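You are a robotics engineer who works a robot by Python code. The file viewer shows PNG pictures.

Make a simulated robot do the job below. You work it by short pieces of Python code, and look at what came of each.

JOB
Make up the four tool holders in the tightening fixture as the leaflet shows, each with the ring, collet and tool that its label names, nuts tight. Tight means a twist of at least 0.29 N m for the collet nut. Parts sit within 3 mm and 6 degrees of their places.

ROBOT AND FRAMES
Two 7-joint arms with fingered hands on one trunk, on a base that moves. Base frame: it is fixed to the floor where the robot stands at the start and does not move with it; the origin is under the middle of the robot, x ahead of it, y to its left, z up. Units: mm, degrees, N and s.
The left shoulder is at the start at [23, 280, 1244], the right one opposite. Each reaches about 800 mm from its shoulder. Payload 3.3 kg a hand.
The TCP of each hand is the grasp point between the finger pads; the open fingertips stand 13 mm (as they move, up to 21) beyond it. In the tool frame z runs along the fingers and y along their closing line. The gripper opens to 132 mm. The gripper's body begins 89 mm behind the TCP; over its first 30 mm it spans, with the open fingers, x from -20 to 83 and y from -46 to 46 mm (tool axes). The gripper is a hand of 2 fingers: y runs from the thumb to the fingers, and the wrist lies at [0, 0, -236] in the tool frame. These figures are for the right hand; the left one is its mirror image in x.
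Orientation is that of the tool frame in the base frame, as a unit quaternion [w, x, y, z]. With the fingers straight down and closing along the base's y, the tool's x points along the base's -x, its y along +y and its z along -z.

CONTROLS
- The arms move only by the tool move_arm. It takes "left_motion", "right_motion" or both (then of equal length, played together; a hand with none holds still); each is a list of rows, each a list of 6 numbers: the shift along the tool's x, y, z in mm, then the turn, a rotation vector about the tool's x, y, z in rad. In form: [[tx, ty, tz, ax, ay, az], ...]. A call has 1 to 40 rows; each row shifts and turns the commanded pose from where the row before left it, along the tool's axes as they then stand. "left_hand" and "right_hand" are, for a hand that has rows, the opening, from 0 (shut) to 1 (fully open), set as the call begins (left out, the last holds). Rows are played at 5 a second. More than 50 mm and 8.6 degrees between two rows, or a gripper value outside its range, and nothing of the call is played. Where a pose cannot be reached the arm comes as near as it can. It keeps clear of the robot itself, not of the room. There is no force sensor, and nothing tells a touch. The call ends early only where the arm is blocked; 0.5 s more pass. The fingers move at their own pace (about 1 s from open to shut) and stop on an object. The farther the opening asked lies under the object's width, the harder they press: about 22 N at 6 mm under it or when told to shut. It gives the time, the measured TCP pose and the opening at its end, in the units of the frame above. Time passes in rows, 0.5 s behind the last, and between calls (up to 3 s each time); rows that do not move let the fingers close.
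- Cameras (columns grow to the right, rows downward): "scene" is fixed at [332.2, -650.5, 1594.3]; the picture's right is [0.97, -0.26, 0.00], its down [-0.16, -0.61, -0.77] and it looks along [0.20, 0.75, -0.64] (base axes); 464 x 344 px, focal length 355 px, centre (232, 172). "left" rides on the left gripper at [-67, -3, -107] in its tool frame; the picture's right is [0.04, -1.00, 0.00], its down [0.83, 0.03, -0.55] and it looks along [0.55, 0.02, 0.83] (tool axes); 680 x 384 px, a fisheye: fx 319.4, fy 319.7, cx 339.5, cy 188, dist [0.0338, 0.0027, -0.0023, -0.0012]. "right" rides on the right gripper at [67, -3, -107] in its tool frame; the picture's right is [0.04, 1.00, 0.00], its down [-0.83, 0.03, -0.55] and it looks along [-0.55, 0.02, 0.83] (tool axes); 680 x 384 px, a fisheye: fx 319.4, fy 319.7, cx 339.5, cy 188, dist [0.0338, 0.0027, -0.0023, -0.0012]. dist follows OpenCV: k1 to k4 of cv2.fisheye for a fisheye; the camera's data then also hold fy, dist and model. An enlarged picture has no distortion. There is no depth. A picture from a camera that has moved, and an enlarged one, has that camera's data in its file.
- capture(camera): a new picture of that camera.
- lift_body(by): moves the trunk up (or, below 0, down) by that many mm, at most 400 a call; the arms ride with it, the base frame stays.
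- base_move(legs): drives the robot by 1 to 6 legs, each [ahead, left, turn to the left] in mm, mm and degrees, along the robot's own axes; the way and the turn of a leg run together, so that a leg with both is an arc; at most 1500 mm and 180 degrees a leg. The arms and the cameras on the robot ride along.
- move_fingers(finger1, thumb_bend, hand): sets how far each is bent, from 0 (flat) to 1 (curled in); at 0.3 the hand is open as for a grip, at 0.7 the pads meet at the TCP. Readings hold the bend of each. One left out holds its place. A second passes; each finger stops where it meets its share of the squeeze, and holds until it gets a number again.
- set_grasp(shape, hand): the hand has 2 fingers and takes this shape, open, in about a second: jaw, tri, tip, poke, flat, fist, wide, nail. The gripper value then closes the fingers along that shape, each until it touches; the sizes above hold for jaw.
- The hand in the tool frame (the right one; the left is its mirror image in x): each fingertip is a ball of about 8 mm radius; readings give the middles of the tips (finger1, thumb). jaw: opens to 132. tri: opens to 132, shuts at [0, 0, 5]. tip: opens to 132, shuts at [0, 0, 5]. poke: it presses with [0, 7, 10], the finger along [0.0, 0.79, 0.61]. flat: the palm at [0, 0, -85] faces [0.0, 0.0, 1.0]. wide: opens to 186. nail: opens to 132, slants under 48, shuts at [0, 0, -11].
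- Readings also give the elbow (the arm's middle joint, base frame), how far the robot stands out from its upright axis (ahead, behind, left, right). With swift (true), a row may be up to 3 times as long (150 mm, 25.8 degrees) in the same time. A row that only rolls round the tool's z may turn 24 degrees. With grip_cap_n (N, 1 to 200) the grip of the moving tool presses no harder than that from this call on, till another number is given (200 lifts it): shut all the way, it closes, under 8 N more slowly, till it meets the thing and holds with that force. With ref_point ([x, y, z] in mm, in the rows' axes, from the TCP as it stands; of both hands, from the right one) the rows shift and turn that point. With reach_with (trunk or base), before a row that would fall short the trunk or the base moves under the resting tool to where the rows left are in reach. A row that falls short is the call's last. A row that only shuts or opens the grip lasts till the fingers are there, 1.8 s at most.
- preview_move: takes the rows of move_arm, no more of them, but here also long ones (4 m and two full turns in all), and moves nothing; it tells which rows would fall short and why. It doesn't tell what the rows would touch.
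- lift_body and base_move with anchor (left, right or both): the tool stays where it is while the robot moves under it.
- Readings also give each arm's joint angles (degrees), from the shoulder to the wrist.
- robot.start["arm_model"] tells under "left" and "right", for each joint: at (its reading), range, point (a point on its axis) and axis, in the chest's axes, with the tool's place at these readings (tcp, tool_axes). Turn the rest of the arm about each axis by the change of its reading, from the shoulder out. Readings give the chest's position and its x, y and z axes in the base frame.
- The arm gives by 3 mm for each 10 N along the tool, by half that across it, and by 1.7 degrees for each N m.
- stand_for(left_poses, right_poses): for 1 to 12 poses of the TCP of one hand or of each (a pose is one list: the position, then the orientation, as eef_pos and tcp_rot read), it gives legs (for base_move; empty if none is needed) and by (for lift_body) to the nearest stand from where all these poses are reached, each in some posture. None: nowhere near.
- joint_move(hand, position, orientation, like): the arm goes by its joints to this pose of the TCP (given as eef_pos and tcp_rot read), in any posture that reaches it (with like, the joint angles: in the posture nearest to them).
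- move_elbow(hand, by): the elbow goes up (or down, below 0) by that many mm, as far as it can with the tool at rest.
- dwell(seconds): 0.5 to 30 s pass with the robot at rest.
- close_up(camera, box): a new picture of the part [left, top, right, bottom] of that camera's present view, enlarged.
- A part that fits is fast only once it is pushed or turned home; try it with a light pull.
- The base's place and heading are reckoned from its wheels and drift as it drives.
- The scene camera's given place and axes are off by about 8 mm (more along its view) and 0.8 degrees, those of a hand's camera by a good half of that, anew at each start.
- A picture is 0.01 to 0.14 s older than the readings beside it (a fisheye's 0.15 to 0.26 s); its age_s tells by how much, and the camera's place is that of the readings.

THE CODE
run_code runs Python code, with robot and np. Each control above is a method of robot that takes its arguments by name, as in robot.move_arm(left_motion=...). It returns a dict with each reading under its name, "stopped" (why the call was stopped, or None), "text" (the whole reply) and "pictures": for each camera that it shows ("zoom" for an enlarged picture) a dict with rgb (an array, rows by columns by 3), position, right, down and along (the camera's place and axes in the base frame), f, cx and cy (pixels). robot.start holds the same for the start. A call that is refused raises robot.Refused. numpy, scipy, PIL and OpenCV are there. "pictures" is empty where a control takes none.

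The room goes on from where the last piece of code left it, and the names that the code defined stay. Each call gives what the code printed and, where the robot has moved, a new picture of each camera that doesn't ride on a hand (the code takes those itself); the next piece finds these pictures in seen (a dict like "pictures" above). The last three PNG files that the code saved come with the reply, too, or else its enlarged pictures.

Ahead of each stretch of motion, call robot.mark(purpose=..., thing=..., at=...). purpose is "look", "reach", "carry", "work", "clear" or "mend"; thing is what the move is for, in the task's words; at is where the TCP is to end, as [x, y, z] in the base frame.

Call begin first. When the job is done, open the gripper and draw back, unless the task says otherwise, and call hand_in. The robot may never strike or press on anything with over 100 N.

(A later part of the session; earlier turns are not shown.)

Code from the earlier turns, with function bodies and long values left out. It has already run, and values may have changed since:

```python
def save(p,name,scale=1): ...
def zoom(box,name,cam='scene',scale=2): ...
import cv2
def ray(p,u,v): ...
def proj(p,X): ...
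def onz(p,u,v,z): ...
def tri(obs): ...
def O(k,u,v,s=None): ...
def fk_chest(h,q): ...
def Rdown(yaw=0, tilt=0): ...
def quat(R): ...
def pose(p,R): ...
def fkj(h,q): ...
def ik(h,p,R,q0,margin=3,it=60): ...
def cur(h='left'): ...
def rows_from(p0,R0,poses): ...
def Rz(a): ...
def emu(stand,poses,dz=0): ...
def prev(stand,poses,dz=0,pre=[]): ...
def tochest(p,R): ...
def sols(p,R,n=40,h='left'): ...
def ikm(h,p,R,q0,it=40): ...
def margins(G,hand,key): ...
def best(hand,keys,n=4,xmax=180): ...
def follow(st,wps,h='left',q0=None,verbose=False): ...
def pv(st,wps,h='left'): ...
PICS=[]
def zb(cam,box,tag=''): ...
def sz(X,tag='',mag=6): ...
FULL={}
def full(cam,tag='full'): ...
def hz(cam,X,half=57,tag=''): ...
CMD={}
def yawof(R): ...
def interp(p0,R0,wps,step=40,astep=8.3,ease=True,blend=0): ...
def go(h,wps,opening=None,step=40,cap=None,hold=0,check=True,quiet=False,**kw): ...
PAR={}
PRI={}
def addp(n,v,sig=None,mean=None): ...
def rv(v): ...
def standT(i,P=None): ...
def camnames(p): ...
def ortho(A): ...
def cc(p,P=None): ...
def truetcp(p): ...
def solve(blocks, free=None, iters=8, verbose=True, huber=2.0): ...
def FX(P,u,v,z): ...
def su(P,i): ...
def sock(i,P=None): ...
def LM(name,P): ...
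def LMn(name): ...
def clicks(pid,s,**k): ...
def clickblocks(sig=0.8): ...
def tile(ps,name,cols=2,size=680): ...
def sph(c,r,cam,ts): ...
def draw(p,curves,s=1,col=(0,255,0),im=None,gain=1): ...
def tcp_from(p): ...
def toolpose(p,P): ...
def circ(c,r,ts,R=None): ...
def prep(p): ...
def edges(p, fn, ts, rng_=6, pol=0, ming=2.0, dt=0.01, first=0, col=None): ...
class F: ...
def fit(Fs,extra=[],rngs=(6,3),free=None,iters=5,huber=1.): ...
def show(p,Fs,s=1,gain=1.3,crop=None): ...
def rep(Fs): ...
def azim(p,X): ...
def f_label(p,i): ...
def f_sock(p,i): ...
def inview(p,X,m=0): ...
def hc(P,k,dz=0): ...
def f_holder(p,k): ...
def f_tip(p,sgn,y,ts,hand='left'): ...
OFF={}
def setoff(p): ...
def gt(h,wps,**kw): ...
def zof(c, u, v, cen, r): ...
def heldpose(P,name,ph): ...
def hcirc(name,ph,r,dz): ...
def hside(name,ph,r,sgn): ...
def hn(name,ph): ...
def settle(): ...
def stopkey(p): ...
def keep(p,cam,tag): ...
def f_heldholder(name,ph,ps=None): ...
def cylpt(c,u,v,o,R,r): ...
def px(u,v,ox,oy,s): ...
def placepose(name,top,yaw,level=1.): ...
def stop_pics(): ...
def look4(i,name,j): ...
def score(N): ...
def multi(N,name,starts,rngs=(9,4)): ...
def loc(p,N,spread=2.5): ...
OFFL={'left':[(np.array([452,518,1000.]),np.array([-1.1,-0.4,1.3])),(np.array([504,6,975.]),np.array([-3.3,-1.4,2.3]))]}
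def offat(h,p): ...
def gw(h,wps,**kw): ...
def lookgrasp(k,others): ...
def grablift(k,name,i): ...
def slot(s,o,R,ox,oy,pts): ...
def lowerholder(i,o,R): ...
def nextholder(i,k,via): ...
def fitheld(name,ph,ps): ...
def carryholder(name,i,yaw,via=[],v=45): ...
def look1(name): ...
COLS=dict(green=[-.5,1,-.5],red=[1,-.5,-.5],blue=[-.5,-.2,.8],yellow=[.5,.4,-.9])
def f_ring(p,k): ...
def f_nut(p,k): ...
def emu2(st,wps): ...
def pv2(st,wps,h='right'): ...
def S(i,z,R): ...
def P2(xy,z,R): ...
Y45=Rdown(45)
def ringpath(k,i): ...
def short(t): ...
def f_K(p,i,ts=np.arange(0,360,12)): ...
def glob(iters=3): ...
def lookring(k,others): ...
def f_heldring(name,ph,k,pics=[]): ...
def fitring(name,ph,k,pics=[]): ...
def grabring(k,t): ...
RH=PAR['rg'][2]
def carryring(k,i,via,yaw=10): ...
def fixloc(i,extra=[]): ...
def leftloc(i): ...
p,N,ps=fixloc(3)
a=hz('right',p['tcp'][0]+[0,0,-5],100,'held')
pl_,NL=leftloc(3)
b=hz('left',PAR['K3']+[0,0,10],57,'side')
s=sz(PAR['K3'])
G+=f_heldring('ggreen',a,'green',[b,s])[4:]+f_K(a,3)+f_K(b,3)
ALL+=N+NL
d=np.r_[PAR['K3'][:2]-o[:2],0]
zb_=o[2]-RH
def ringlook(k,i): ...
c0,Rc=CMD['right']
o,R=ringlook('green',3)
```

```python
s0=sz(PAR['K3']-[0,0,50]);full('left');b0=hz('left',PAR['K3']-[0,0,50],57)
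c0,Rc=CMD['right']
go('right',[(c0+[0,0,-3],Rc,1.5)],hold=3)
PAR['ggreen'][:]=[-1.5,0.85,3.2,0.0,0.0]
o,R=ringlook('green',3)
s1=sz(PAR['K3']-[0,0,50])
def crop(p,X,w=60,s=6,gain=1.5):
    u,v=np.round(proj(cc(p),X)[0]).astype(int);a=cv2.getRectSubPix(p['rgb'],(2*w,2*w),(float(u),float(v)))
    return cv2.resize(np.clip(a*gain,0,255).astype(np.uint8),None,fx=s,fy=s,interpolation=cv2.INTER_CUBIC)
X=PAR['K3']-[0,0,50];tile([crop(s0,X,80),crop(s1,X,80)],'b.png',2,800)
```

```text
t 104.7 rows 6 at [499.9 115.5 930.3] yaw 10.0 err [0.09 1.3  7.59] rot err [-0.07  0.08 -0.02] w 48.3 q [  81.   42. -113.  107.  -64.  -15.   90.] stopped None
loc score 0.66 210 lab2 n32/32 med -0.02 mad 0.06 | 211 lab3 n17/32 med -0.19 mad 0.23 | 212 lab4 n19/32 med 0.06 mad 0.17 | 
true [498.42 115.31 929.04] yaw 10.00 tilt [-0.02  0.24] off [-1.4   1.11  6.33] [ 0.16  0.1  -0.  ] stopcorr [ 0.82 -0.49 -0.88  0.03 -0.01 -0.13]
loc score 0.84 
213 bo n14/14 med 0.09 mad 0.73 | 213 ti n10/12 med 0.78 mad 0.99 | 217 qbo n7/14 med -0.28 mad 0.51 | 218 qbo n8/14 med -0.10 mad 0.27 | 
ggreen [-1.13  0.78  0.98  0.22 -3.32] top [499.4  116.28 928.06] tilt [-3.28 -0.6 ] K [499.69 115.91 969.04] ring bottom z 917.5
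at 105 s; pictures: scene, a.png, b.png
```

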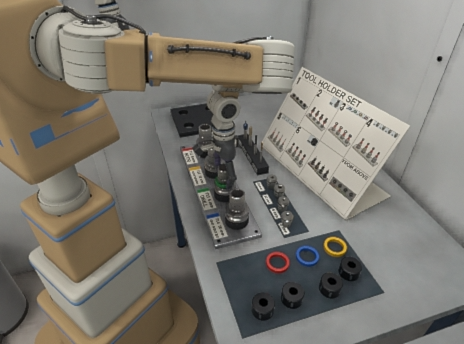

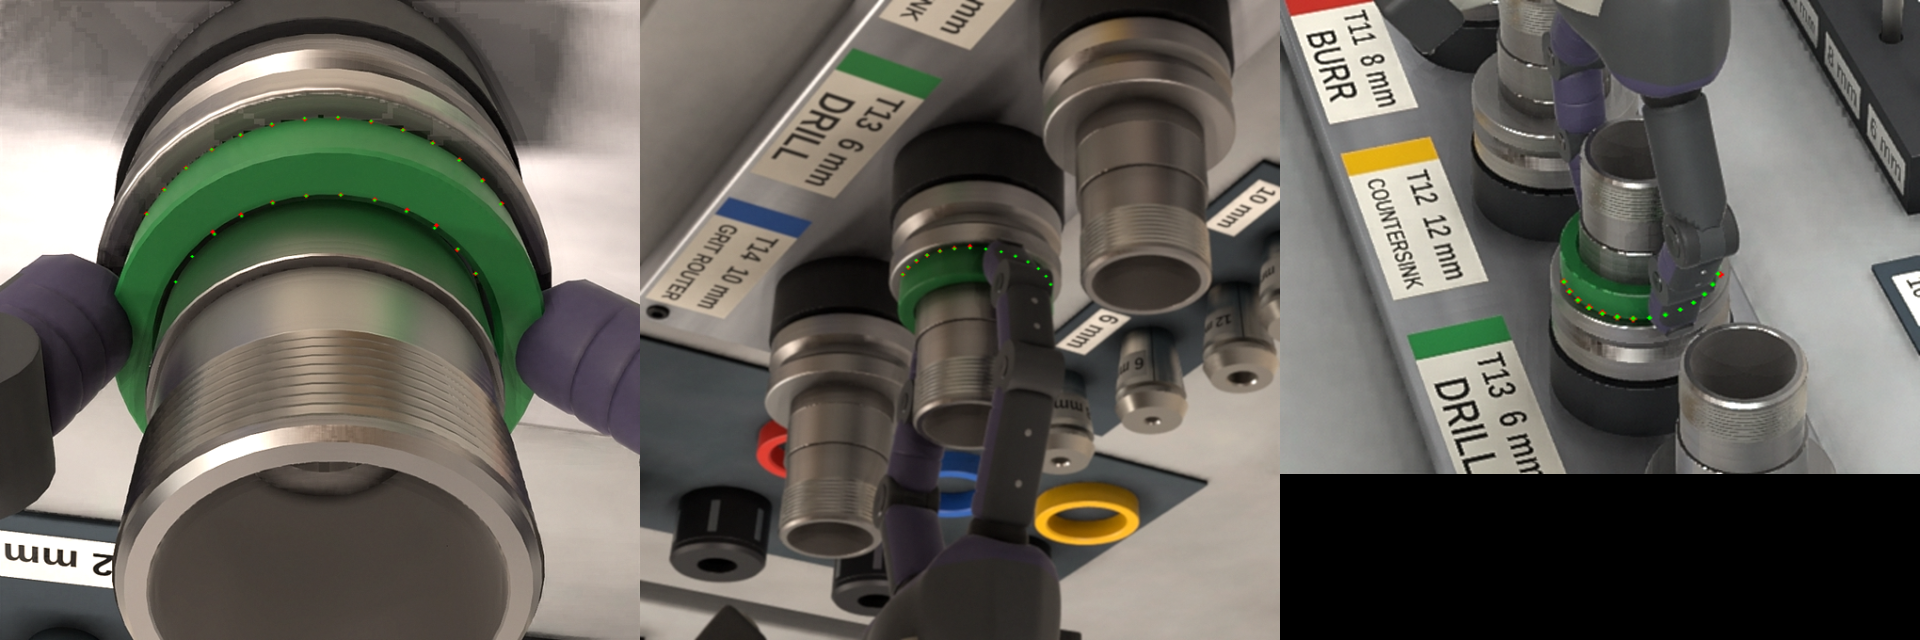

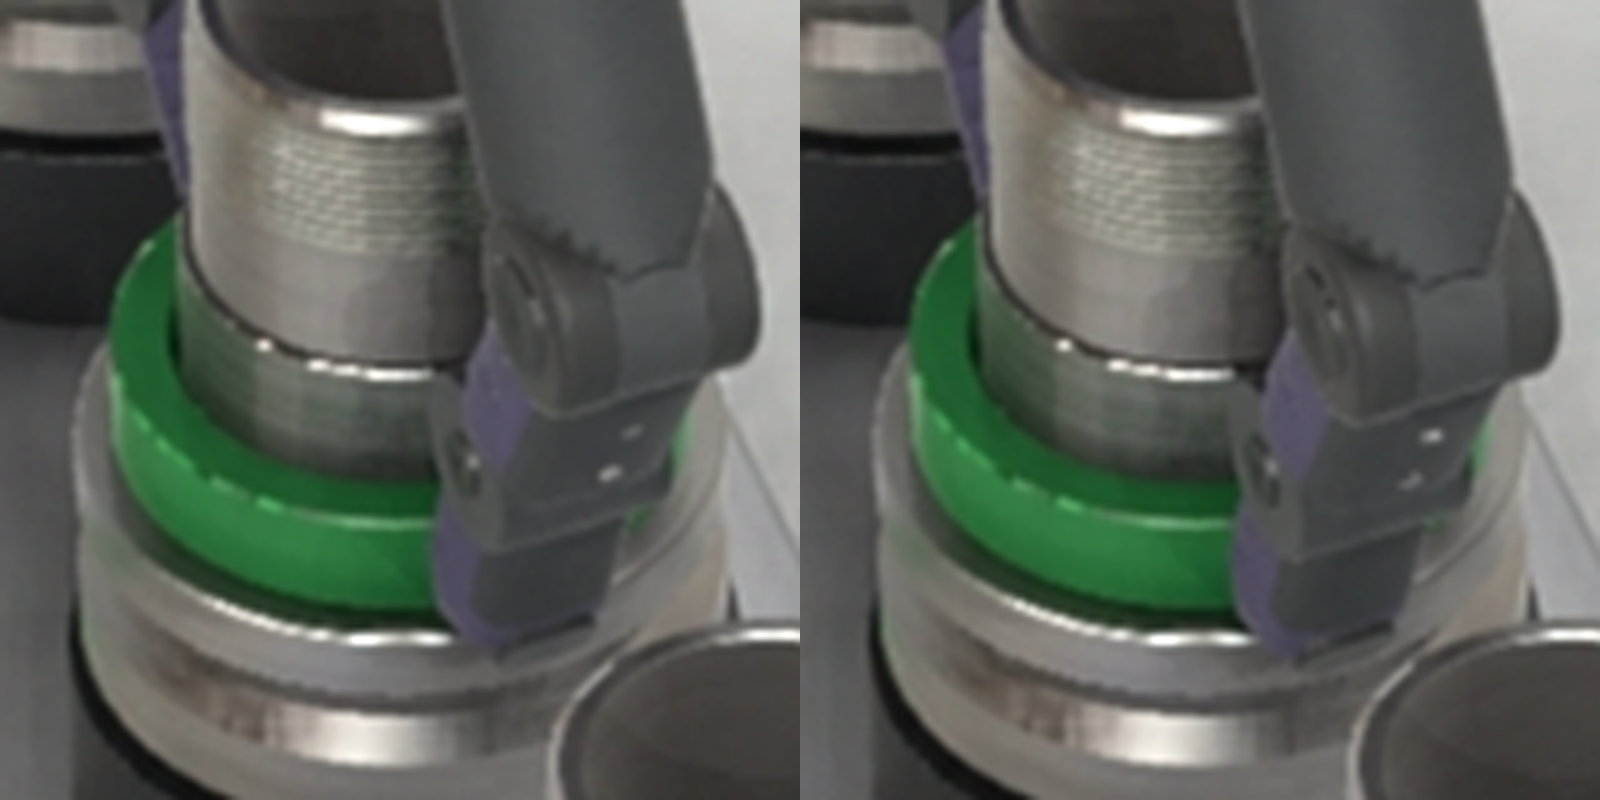

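```python
c0,Rc=CMD['right']
go('right',[(c0+[0,0,6.2],Rc,2.2)],hold=3)
PAR['ggreen'][:]=[-1.5,0.85,3.2,0.0,0.0]
o,R=ringlook('green',3)
s2=sz(PAR['K3']-[0,0,50]);tile([crop(s1,X,80),crop(s2,X,80)],'b.png',2,800)
```

```text
t 106.2 rows 7 at [498.5 115.4 931.1] yaw 10.0 err [-1.31  1.2   2.19] rot err [ 0.03  0.2  -0.02] w 48.3 q [  81.   42. -113.  107.  -64.  -15.   91.] stopped None
loc score 0.66 221 lab2 n32/32 med -0.00 mad 0.06 | 222 lab3 n18/32 med -0.15 mad 0.17 | 223 lab4 n20/32 med 0.10 mad 0.18 | 
true [497.66 115.26 931.11] yaw 9.99 tilt [-0.1   0.25] off [-2.15  1.06  2.2 ] [ 0.18  0.18 -0.01] stopcorr [ 0.39 -0.73 -0.13  0.04  0.01 -0.1 ]
loc score 0.85 
224 bo n14/14 med 0.10 mad 0.72 | 224 ti n10/12 med 0.83 mad 1.23 | 228 qbo n7/14 med -0.76 mad 0.77 | 229 qbo n10/14 med -0.08 mad 0.44 | 
ggreen [-1.32  0.71  2.7  -0.1  -2.63] top [498.83 116.2  928.42] tilt [-2.47 -0.81] K [499.69 115.91 969.04] ring bottom z 917.9
at 106 s; pictures: scene, a.png, b.png
```

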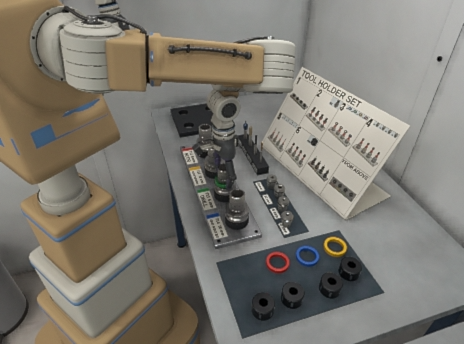

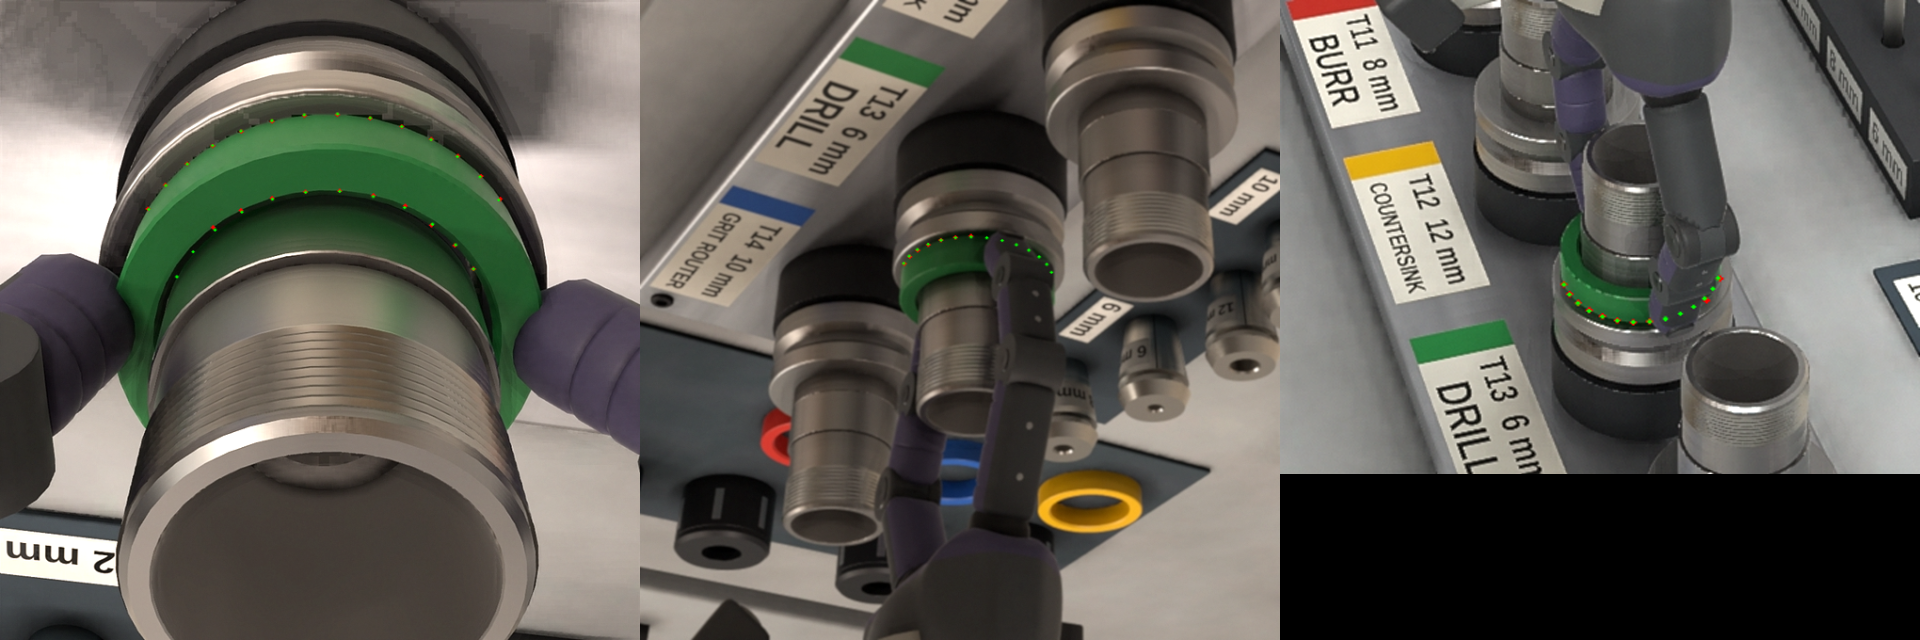

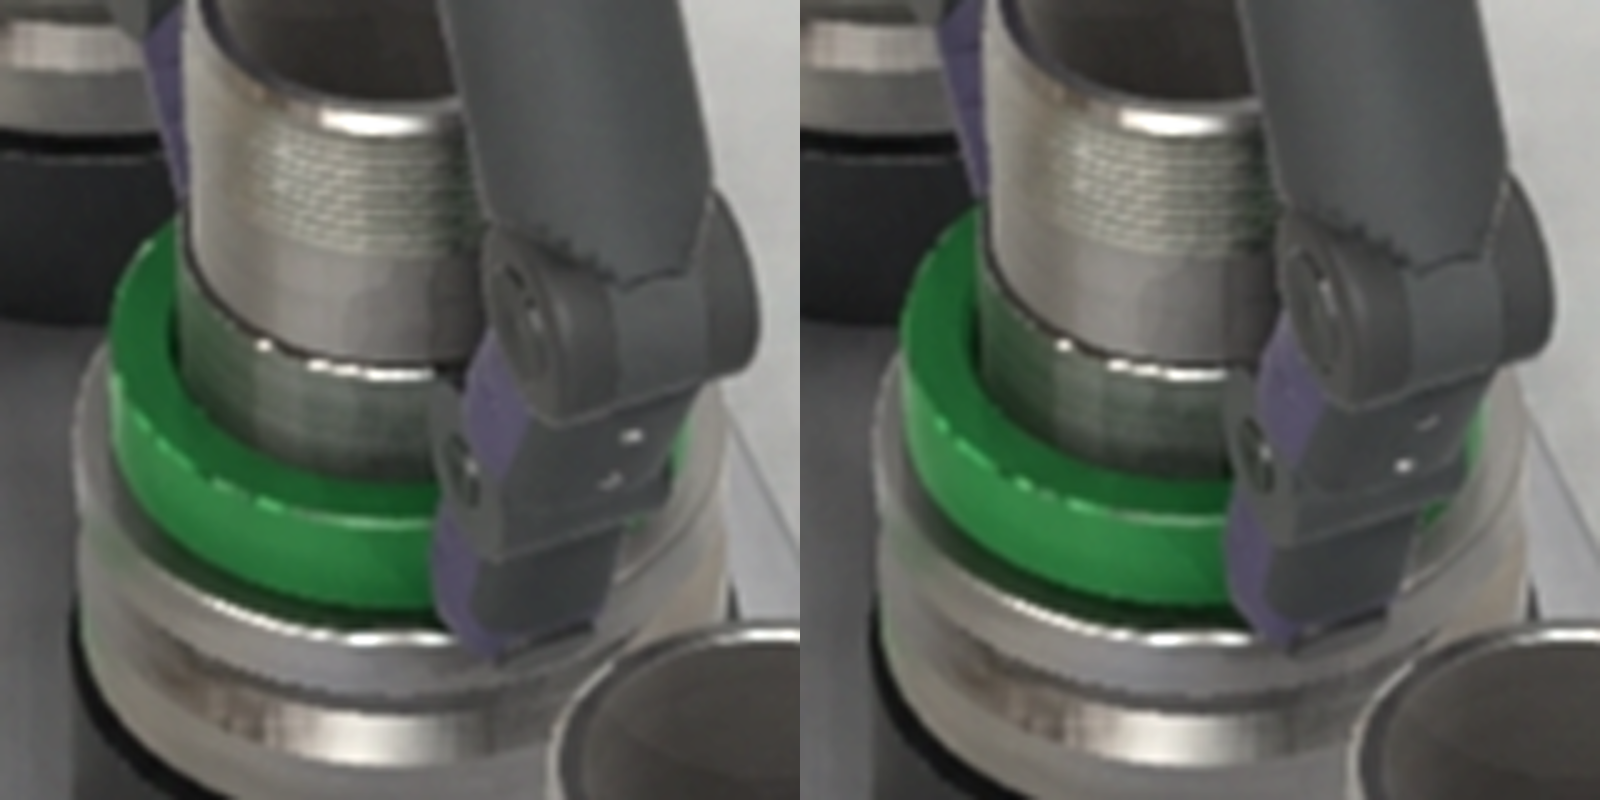

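```python
a=PICS[224];b=PICS[228]
full('right');a2=hz('right',PAR['K3']+[-25,-4,-48],57)
def f_seated(p,name,k,i,wide=60):
    az=azim(p,PAR[name]);col=COLS[k];Ro,Ri,H=PAR['rg']
    return[F(p,[name],lambda P,c,ts:circ(P[name][:3]-[0,0,P[name][3]],Ro,ts),az+np.linspace(-wide,wide,16),'bo',col=col,pol=1,ming=1),
           F(p,[name],lambda P,c,ts:circ(P[name][:3],Ro,ts),az+np.r_[np.linspace(-120,-95,6),np.linspace(95,120,6)],'to',col=col,pol=1,ming=2)]
def f_seated(p,name,k,i,wide=60):
    az=azim(p,PAR[name][:3]);col=COLS[k];Ro,Ri,H=PAR['rg']
    return[F(p,[name],lambda P,c,ts:circ(P[name][:3]-[0,0,P[name][3]],Ro,ts),az+np.linspace(-wide,wide,16),'bo',col=col,pol=1,ming=1),
           F(p,[name],lambda P,c,ts:circ(P[name][:3],Ro,ts),az+np.r_[np.linspace(-120,-95,6),np.linspace(95,120,6)],'to',col=col,pol=1,ming=2)]
addp('sg',[499,116.2,927,10.6],[2,2,3,2])
G=f_seated(a2,'sg','green',3,45)[:1]+f_seated(b,'sg','green',3)+f_seated(s2,'sg','green',3)
az=azim(a2,PAR['K3']);G.append(F(a2,['sg'],lambda P,c,ts:circ(P['sg'][:3],PAR['rg'][0],ts),az+np.linspace(-40,40,16),'edge',ming=1))
SG=fit(G,rngs=(10,5,3),free=lambda n:n=='sg');rep(G);print(PAR['sg'],SG)
fl=lambda p:circ(PAR['K3']-[0,0,53.6],31.45,np.arange(0,360,6.))
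tile([draw(a2,[fl(a2)],1,col=(0,0,255),im=show(a2,G)),draw(s2,[fl(s2)],4,col=(0,0,255),im=show(s2,G,4))[350:1100,550:1300],draw(b,[fl(b)],3,col=(0,0,255),im=show(b,G,3))[600:1300,700:1400]],'a.png',3,680)
```

```text
232 bo n16/16 med 0.06 mad 0.46 | 228 bo n11/16 med -0.06 mad 0.25 | 228 to n6/12 med 0.01 mad 0.38 | 230 bo n11/16 med 0.06 mad 0.06 | 230 to n6/12 med 0.26 mad 0.26 | 232 edge n13/16 med 0.14 mad 0.45 | 
[499.24 116.37 927.34  10.17] {'sg': array([0.04, 0.03, 0.12, 0.09])}
at 106 s; pictures: none, as the robot has not moved
```

View /workdir/runs/start0/a.png

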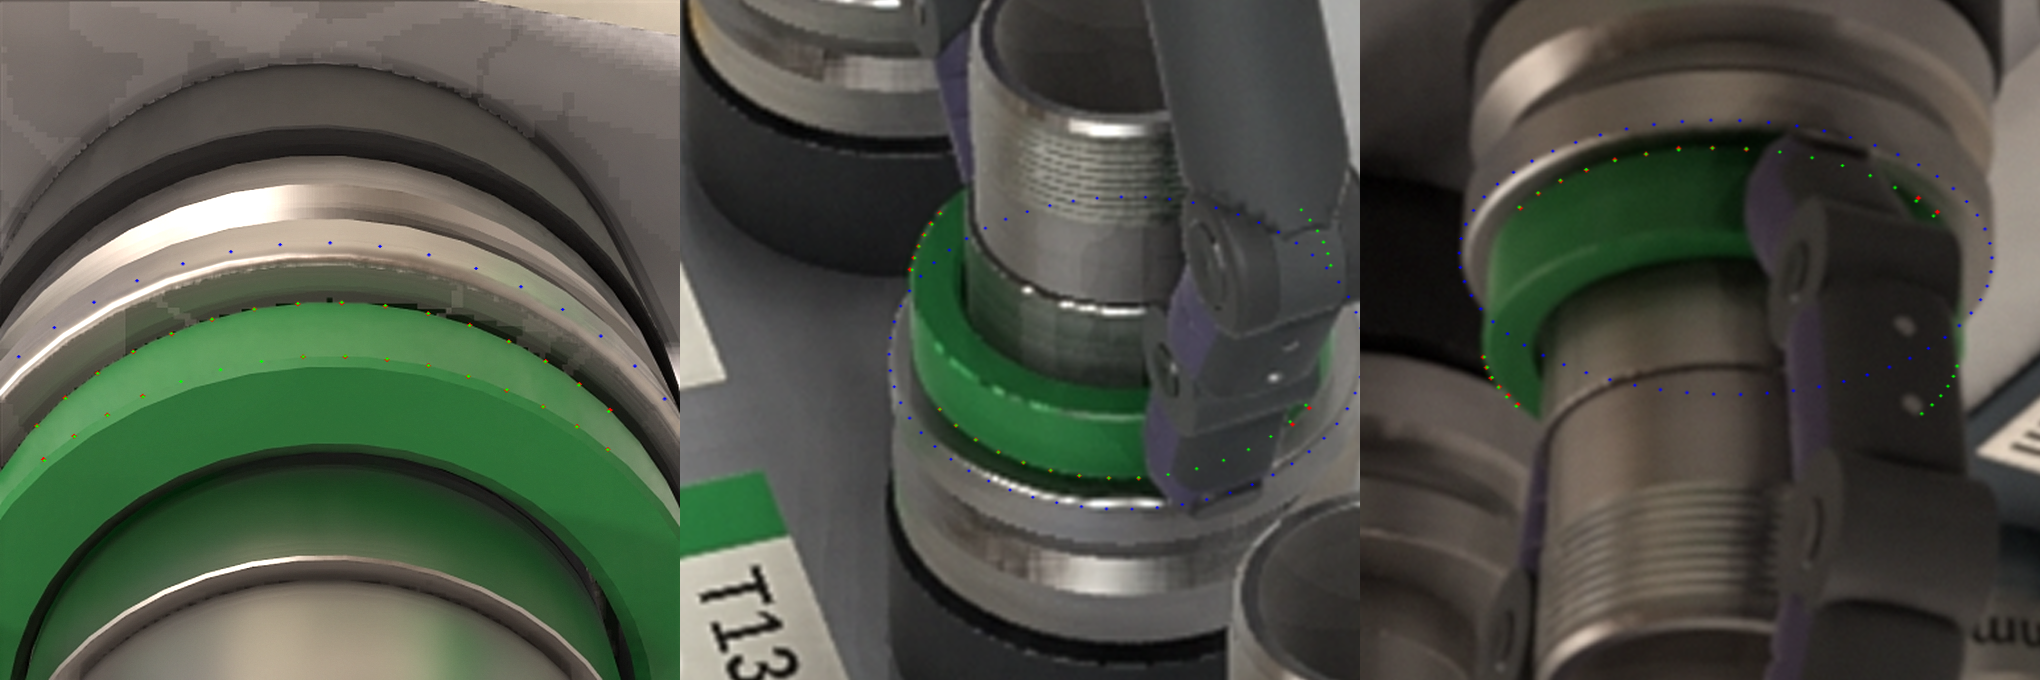

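```python
def nextring(i,k,others,via):
    robot.mark(purpose='clear',thing='ring',at=[*sock(i)[:2],995])
    go('right',[],opening=0.53,hold=1)
    g=PAR['R'+k];robot.mark(purpose='reach',thing=k+' ring',at=[*g,866]);Rc=CMD['right'][1]
    gw('right',[([*PAR['K%d'%i][:2],992],Rc,30)]+via+[([g[0]-3,g[1]+8,925],Y45,45),([*g,886],Y45,22)],hold=4)
    return lookring(k,others)
a,N,t=nextring(3,'red',['blue',2],[([530,70,1005],Rdown(17),45),([560,-30,990],Rdown(33),45)])
s=sz(PAR['K3']-[0,0,40]);full('left');b=hz('left',PAR['K3']-[0,0,40],57);tile([s,b],'c.png')
```

```text
t 107.2 rows 1 at [498.5 115.3 931.1] yaw 9.9 err [-1.31  1.1   2.19] rot err [ 0.03  0.2  -0.13] w 70.4 q [  81.   42. -113.  107.  -64.  -15.   91.] stopped None
t 110.9 rows 18 at [ 570.7 -147.9  888.9] yaw 44.7 err [-0.67 -0.52  3.56] rot err [ 0.    0.   -0.33] w 70.1 q [  76.   82. -123.   96.  -44.   -6.    5.] stopped None
loc score 0.46 234 rtored n14/14 med 0.21 mad 0.21 | 234 rbored n14/14 med 0.59 mad 0.59 | 234 rtired n10/10 med 0.39 mad 0.39 | 235 rtoblue n12/14 med 0.01 mad 0.16 | 235 rboblue n8/14 med 0.11 mad 0.38 | 235 rtiblue n7/10 med 0.09 mad 0.12 | 236 nh2 n13/20 med 1.97 mad 1.97 | 236 nb2 n7/14 med 0.77 mad 0.77 | 
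true [ 570.04 -147.84  887.53] yaw 44.73 tilt [0.17 0.13] off [-1.32 -0.46  2.19] [ 0.13 -0.17 -0.27] stopcorr [ 0.03  0.16  0.17  0.09 -0.01 -0.12]
centring [1.33 1.23]
at 111 s; pictures: scene, a.png, b.png, c.png
```

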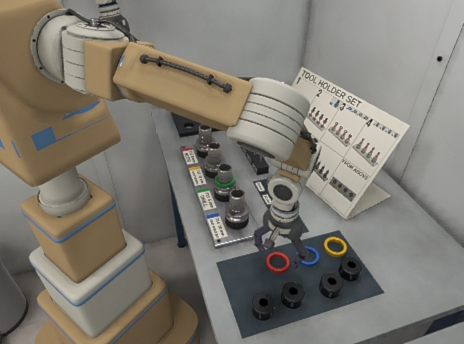

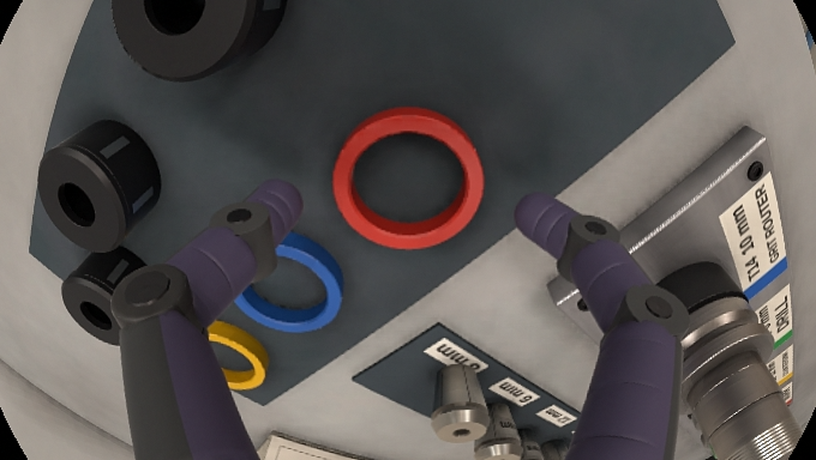

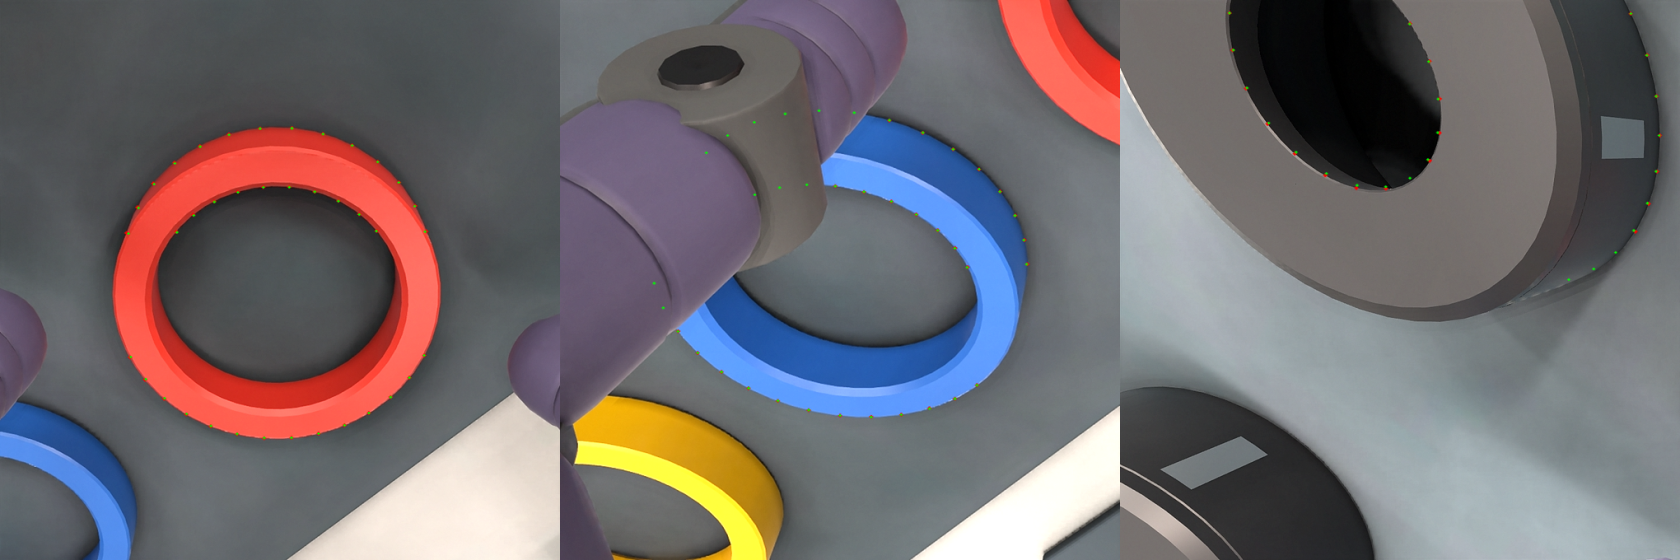

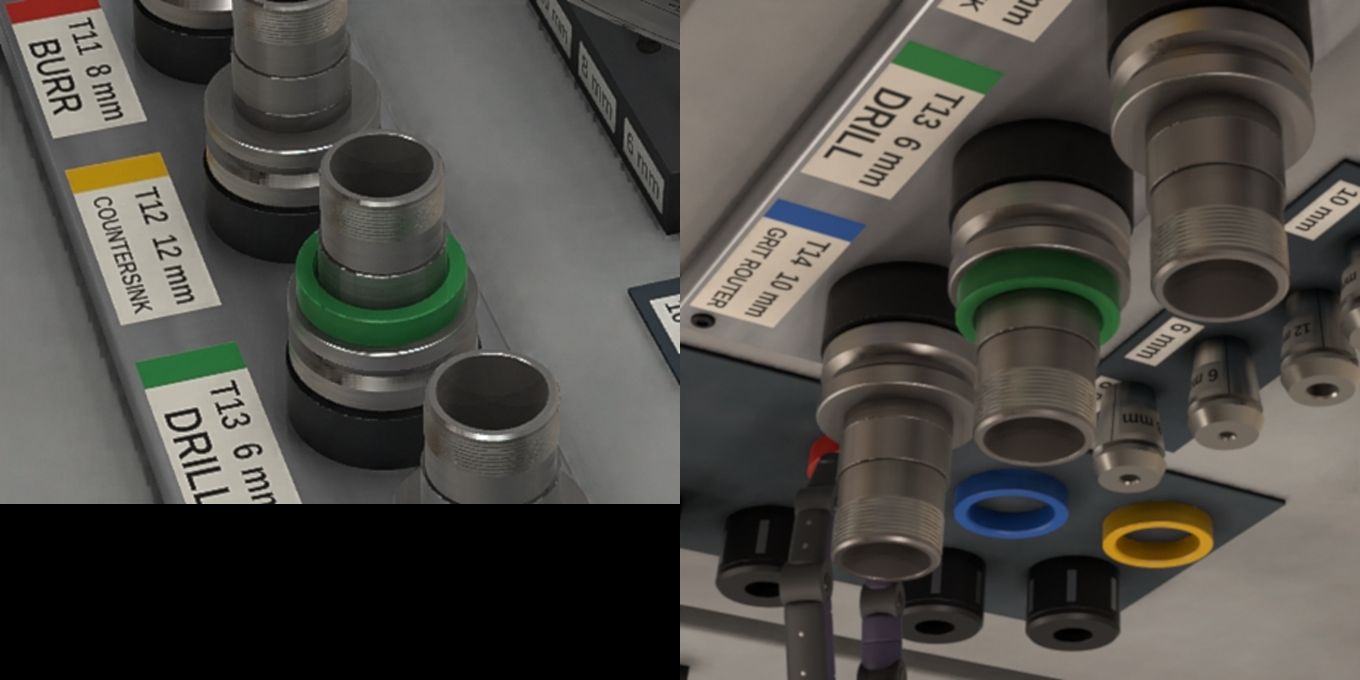

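```python
OFFL['right'].append((np.array([571,-147,885.]),OFF['right'][0].copy()))
a=grabring('red',t)
def ringhover(k,i):
    p,N,ps=fixloc(i);a=hz('right',p['tcp'][0]+[0,0,-5],100,'held')
    pl_,NL=leftloc(i);b=hz('left',PAR['K%d'%i]+[0,0,10],57,'side');s=sz(PAR['K%d'%i])
    G,o,R=fitring('g'+k,a,k);print(PAR['K%d'%i])
    G+=f_heldring('g'+k,a,k,[b,s])[4:]+f_K(a,i)+f_K(b,i)
    OFFL['right'].append((p['cmd'][0].copy(),OFF['right'][0].copy()))
    tile([show(a,G),show(b,G),show(s,G)],'b.png',3,640);return o,R
carryring('red',1,[([568,-100,950],Rdown(42),38),([545,40,1008],Rdown(28),45)])
o,R=ringhover('red',1)
```

```text
t 112.0 rows 5 at [ 571.7 -146.5  866.1] yaw 44.7 err [-1.   -0.35  1.99] rot err [ 0.11  0.04 -0.33] w 70.3 q [  72.   78. -124.   92.  -39.   -5.    6.] stopped None
t 113.1 rows 1 at [ 572.  -146.3  866.1] yaw 44.7 err [-0.7  -0.15  1.99] rot err [ 0.11  0.04 -0.33] w 51.0 q [  72.   78. -124.   92.  -39.   -5.    5.] stopped None
[[0.8, 36.6, 5.3], [-0.2, -32.5, 4.7]]
241 to n14/14 med -0.36 mad 0.36 | 241 bo n14/14 med 0.09 mad 0.32 | 241 ti n12/12 med 0.17 mad 0.31 | 241 bi n12/12 med 0.44 mad 0.44 | 
gred [0.92 2.63 2.47 0.25 0.22] top [ 568.63 -143.64  865.55] tilt [-0.09  0.02]
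t 118.9 rows 24 at [487.4 332.  992.1] yaw 10.0 err [-0.79 -0.36  3.8 ] rot err [ 0.07  0.08 -0.02] w 48.4 q [  90.    1. -112.   63.  -69.   10.   92.] stopped None
Traceback (most recent call last):
  File "code43", line 21, in loc
    sc=multi(N,k,st);print('loc score %.2f'%sc,end=' ');return sc
  File "code43", line 11, in multi
    PAR[name][:]=s0;fit(N,rngs=rngs,free=lambda n:n==name,iters=3);sc=score(N)
                    ~~~^^^^^^^^^^^^^^^^^^^^^^^^^^^^^^^^^^^^^^^^^^^
  File "code29", line 51, in fit
    SIG=solve([f.block() for f in Fs if len(f.t)>2]+extra,free,iters,huber=huber)
  File "code25", line 58, in solve
    if np.abs(d).max()<3e-3:break
       ~~~~~~~~~~~~~^^
ValueError: zero-size array to reduction operation maximum which has no identity
at 119 s; pictures: scene, a.png
```

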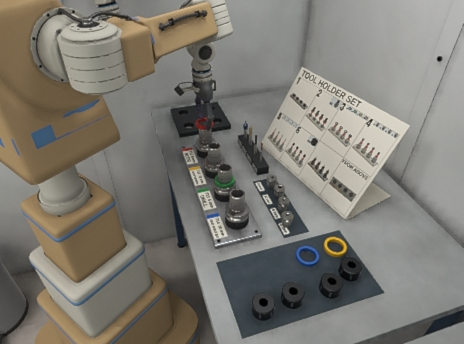

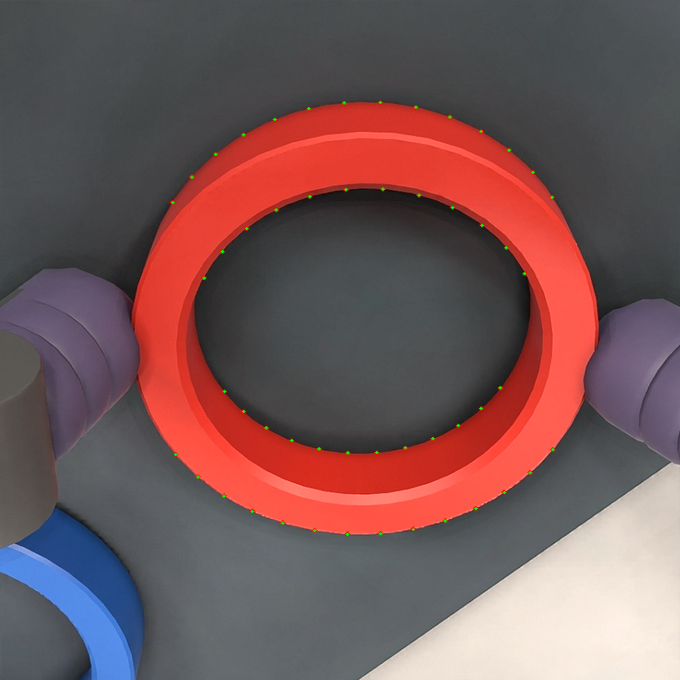

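```python
print([(p['id'],p['tag'],p.get('stop')) for p in PICS[-4:]])
def full(cam,tag='full'):
    p=robot.capture(camera=cam)['pictures'][cam]
    for _ in range(8):
        q=robot.capture(camera=cam)['pictures'][cam]
        same=np.abs(q['position']-p['position']).max()<.05;p=q
        if same:break
    p=keep(p,cam,tag);FULL[cam]=p;return p
_keep=keep
def keep(p,cam,tag):
    p=_keep(p,cam,tag)
    if cam!='scene' and tag!='full' and cam in FULL and np.abs(FULL[cam]['position']-p['position']).max()<.35 and FULL[cam]['stop'].split('_')[2]==p['stop'].split('_')[2]:
        f=FULL[cam]
        for k in('stop','tcp','position','right','down','along'):p[k]=f[k]
    return p
settle()
o,R=ringhover('red',1)
```

```text
[(241, 'held', 'stop_right_t113.1_525.8_-195.1_974.2'), (242, 'full', 'stop_right_t118.9_419.9_317.2_1095.5'), (243, 'lab1', 'stop_right_t118.9_419.9_317.2_1095.5'), (244, 'lab2', 'stop_right_t118.9_419.9_317.2_1095.5')]
Traceback (most recent call last):
  File "code43", line 21, in loc
    sc=multi(N,k,st);print('loc score %.2f'%sc,end=' ');return sc
  File "code43", line 11, in multi
    PAR[name][:]=s0;fit(N,rngs=rngs,free=lambda n:n==name,iters=3);sc=score(N)
                    ~~~^^^^^^^^^^^^^^^^^^^^^^^^^^^^^^^^^^^^^^^^^^^
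  File "code29", line 51, in fit
    SIG=solve([f.block() for f in Fs if len(f.t)>2]+extra,free,iters,huber=huber)
  File "code25", line 58, in solve
    if np.abs(d).max()<3e-3:break
       ~~~~~~~~~~~~~^^
ValueError: zero-size array to reduction operation maximum which has no identity
at 119 s; pictures: scene, 469_zoom.png, 470_zoom.png
```

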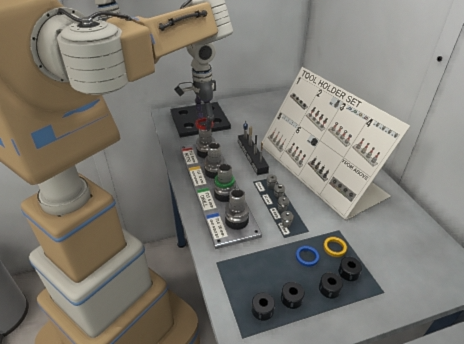

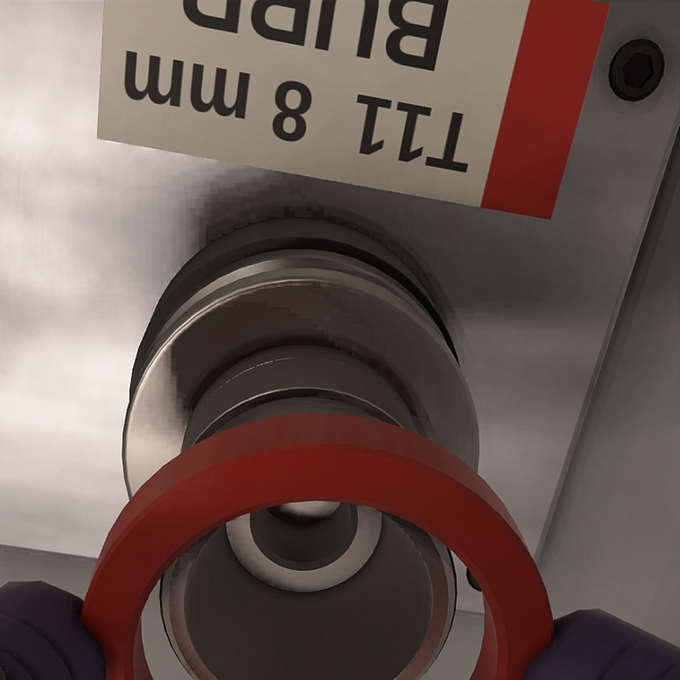

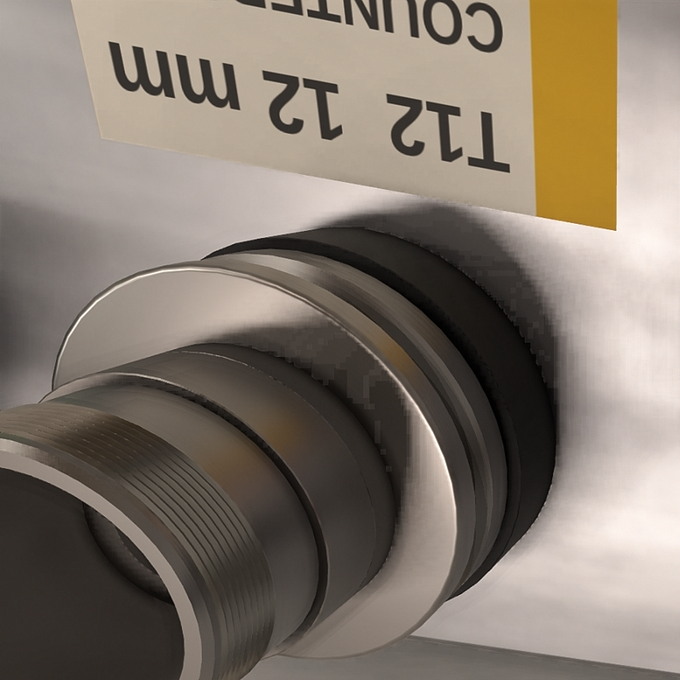

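```python
keep=_keep
def fit(Fs,extra=[],rngs=(6,3),free=None,iters=5,huber=1.):
    SIG=None
    for r in rngs:
        for f in Fs:f.meas(r)
        B=[f.block() for f in Fs if len(f.t)>2]+extra
        if any(free is None or free(n) for b in B for n in b[0]):SIG=solve(B,free,iters,huber=huber)
    return SIG
def multi(N,name,starts,rngs=(14,6,3)):
    best=None
    for s0 in starts:
        PAR[name][:]=s0;fit(N,rngs=rngs,free=lambda n:n==name,iters=3);sc=score(N)
        if best is None or sc>best[0]:best=(sc,PAR[name].copy())
    PAR[name][:]=best[1];fit(N,rngs=(3,),free=lambda n:n==name);return score(N)
def fixloc(i,extra=[]):
    p=full('right');t=p['tcp'][0];N=[];ps=[]
    for j in (i-2,i-1,i,i+1,i+2):
        if 1<=j<=4:
            X=FX(PAR,su(PAR,j),-50,866)
            if not inview(p,X,-25):continue
            b=hz('right',X,90 if j==i else 70,'lab%d'%j);N.append(f_label(b,j));ps.append(b)
    N+=extra(p) if callable(extra) else extra
    loc(p,N);rep(N);setoff(p);return p,N,ps
o,R=ringhover('red',1)
```

```text
loc score 0.66 249 lab1 n20/32 med 0.02 mad 0.09 | 250 lab2 n17/32 med 0.08 mad 0.20 | 251 lab3 n31/32 med -0.03 mad 0.12 | 
true [485.18 332.44 990.31] yaw 9.92 tilt [0.17 0.42] off [-3.01  0.08  2.01] [ 0.14 -0.   -0.08] stopcorr [ 1.48 -0.32  1.12  0.03 -0.01 -0.06]
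loc score 0.95 252 to n14/14 med -0.41 mad 0.41 | 252 bo n14/14 med -0.06 mad 0.19 | 252 ti n12/12 med 0.05 mad 0.24 | 252 bi n12/12 med 0.65 mad 0.65 | 
gred [0.56 3.07 2.3  0.58 0.01] top [484.11 335.38 988.03] tilt [-0.26  0.15]
[485.64 335.21 968.95]
at 119 s; pictures: b.png
```

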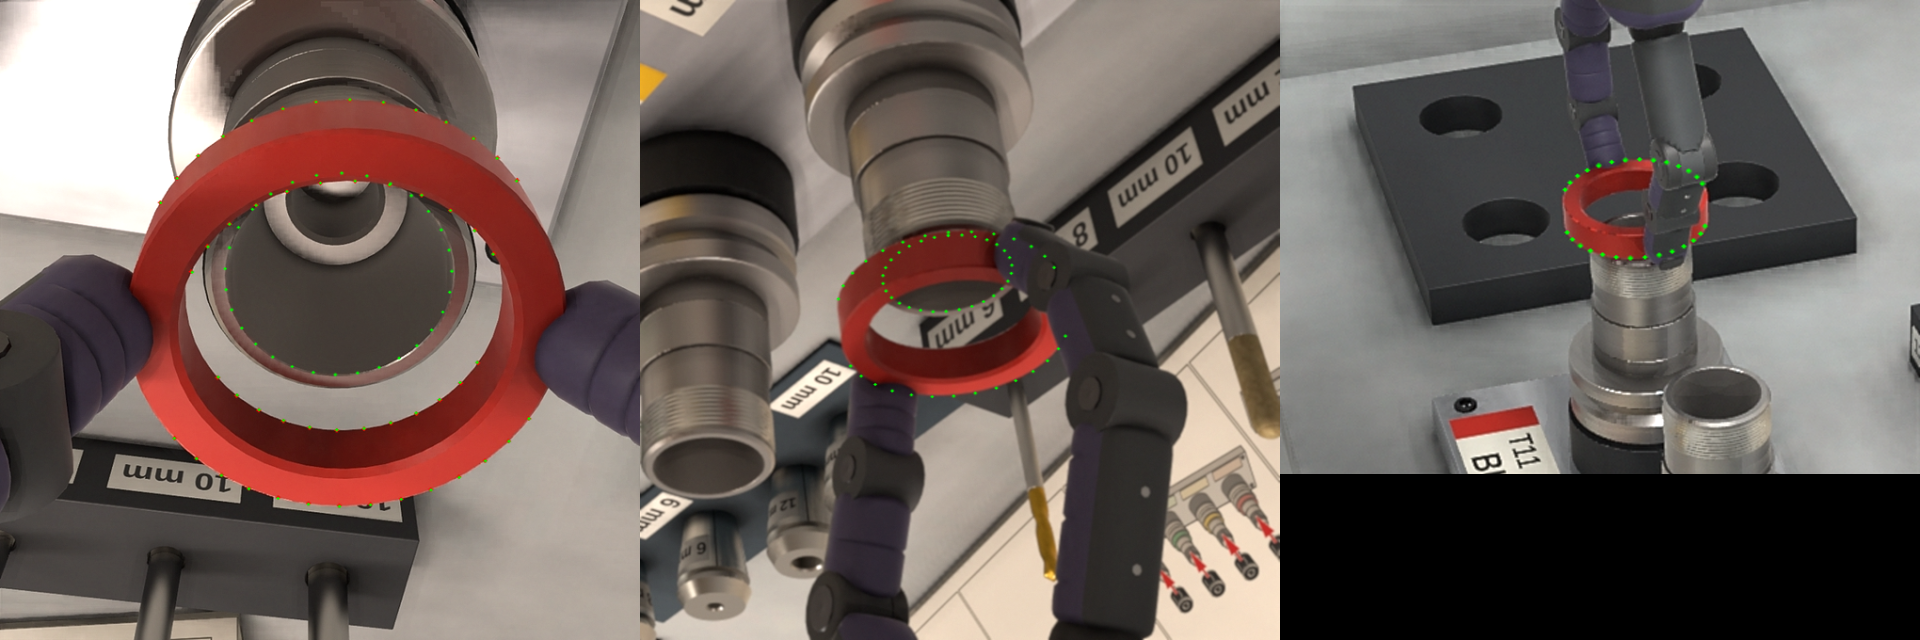

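```python
def ringdown(k,i,o):
    robot.mark(purpose='carry',thing=k+' ring',at=[*sock(i)[:2],929])
    c0,Rc=CMD['right'];d=np.r_[PAR['K%d'%i][:2]-o[:2],0];zb_=o[2]-RH;print('d',d)
    go('right',[(c0+d+[0,0,-4],Rc,4),(c0+d+[0,0,-14],Rc,6),(c0+d+[0,0,944-zb_],Rc,10),(c0+d+[0,0,936-zb_],Rc,5),(c0+d+[0,0,913.5-zb_],Rc,7)],hold=3)
    p,N,ps=fixloc(i);a=hz('right',PAR['K%d'%i]+[-25,-4,-48],70)
    pl_,NL=leftloc(i);b=hz('left',PAR['K%d'%i]-[0,0,45],57,'side');s=sz(PAR['K%d'%i]-[0,0,45]);print()
    n='s'+k;addp(n,[*PAR['K%d'%i][:2],927.2,10.2],[2,2,3,.2])
    G=f_seated(a,n,k,i,45)[:1]+f_seated(b,n,k,i)+f_seated(s,n,k,i);fit(G,rngs=(10,5,3),free=lambda m:m==n);rep(G);print(PAR[n])
    tile([show(a,G),show(b,G),show(s,G)],'c.png',3,640)
ringdown('red',1,o)
```

```text
d [ 1.53 -0.17  0.  ]
t 122.4 rows 15 at [489.8 332.8 930. ] yaw 10.0 err [0.08 0.62 5.68] rot err [ 0.07  0.08 -0.02] w 48.7 q [  82.   -3. -117.   51.  -63.    9.   86.] stopped None
loc score 0.58 259 lab1 n17/32 med 0.05 mad 0.06 | 260 lab2 n18/32 med 0.11 mad 0.14 | 261 lab3 n25/32 med -0.07 mad 0.10 | 
true [487.73 332.5  928.94] yaw 9.98 tilt [0.04 0.42] off [-1.99  0.32  4.62] [ 0.14  0.13 -0.02] stopcorr [ 1.19 -0.66  0.18 -0.03 -0.01 -0.08]
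loc score 0.94 
262 bo n16/16 med 0.18 mad 0.28 | 266 bo n12/16 med -0.22 mad 0.28 | 266 to n9/12 med -0.26 mad 0.37 | 267 bo n11/16 med -0.10 mad 0.25 | 267 to n6/12 med -0.18 mad 0.18 | 
[486.39 335.3  926.76  10.21]
at 122 s; pictures: scene, c.png
```

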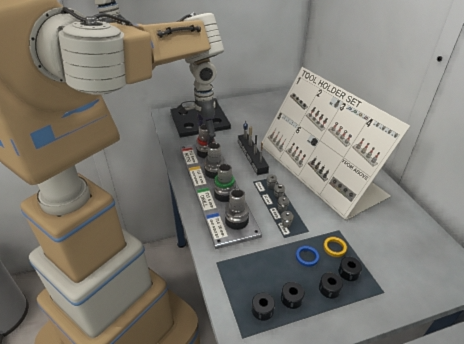

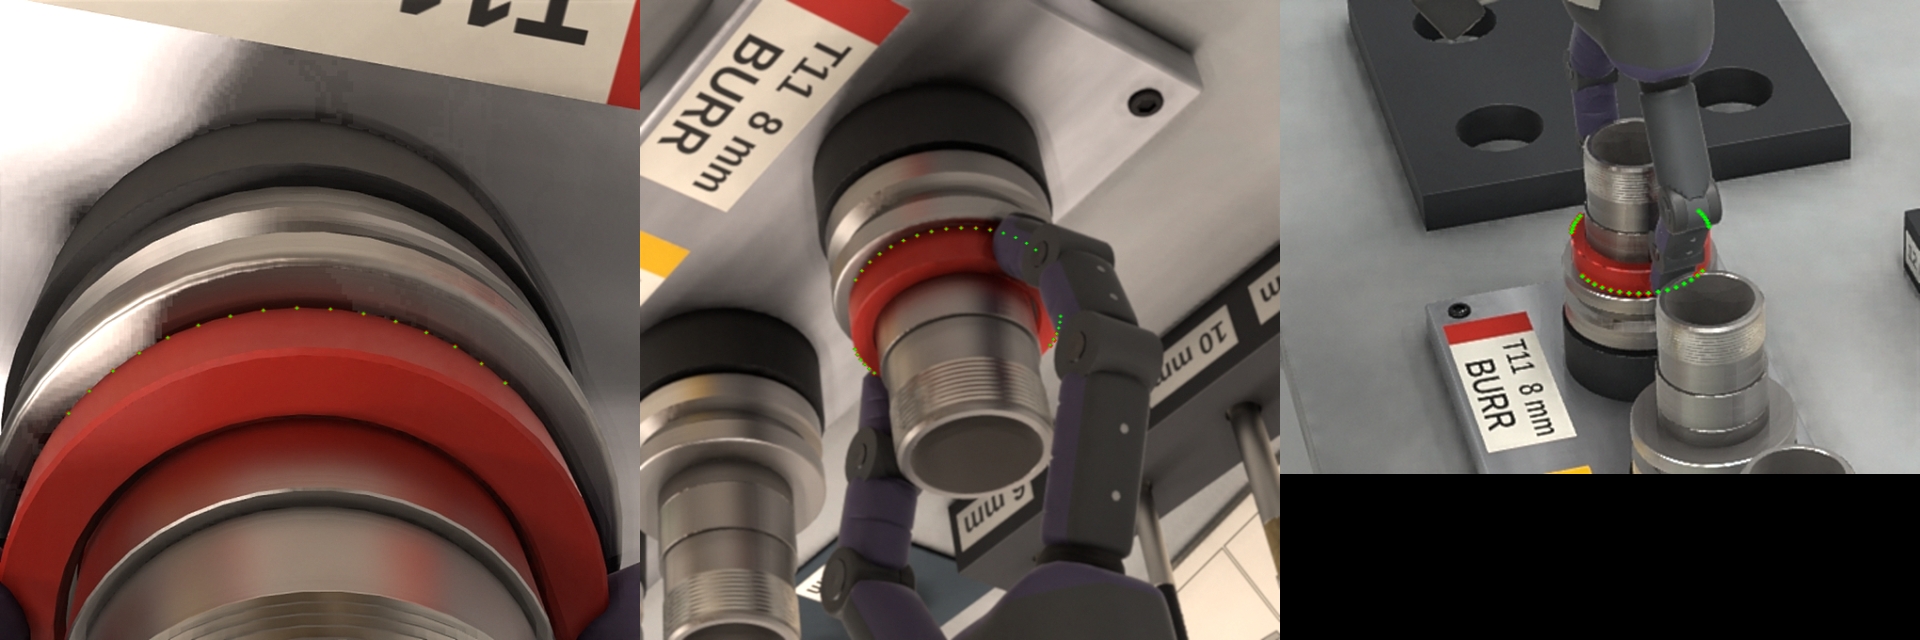

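```python
a,N,t=nextring(1,'blue',['yellow',3],[([505,290,1005],Rdown(13),45),([615,-30,985],Rdown(36),48)])
```

```text
t 123.5 rows 1 at [490.9 332.4 927.9] yaw 10.0 err [1.18 0.22 3.58] rot err [ 0.07  0.08 -0.02] w 70.5 q [  82.   -3. -117.   51.  -63.    9.   86.] stopped None
t 129.0 rows 23 at [ 650.6 -147.1  885.9] yaw 44.8 err [-1.02 -0.96  1.69] rot err [-0.09  0.21 -0.23] w 70.3 q [  81.   70. -129.   73.  -43.   10.    1.] stopped None
loc score 0.57 269 rtoblue n14/14 med 0.33 mad 0.33 | 269 rboblue n14/14 med 0.58 mad 0.58 | 269 rtiblue n10/10 med 0.67 mad 0.67 | 270 rtoyellow n14/14 med 0.05 mad 0.13 | 270 rboyellow n10/14 med -0.06 mad 0.13 | 270 rtiyellow n9/10 med 0.22 mad 0.22 | 271 nh3 n20/20 med 0.92 mad 0.92 | 271 nb3 n13/14 med 0.36 mad 0.42 | 
true [ 649.78 -146.93  885.98] yaw 44.87 tilt [-0.11  0.19] off [-1.85 -0.78  1.78] [ 0.19  0.11 -0.13] stopcorr [ 0.53 -0.52 -0.13  0.12  0.06 -0.06]
centring [0.81 0.67]
at 129 s; pictures: scene, a.png, b.png
```

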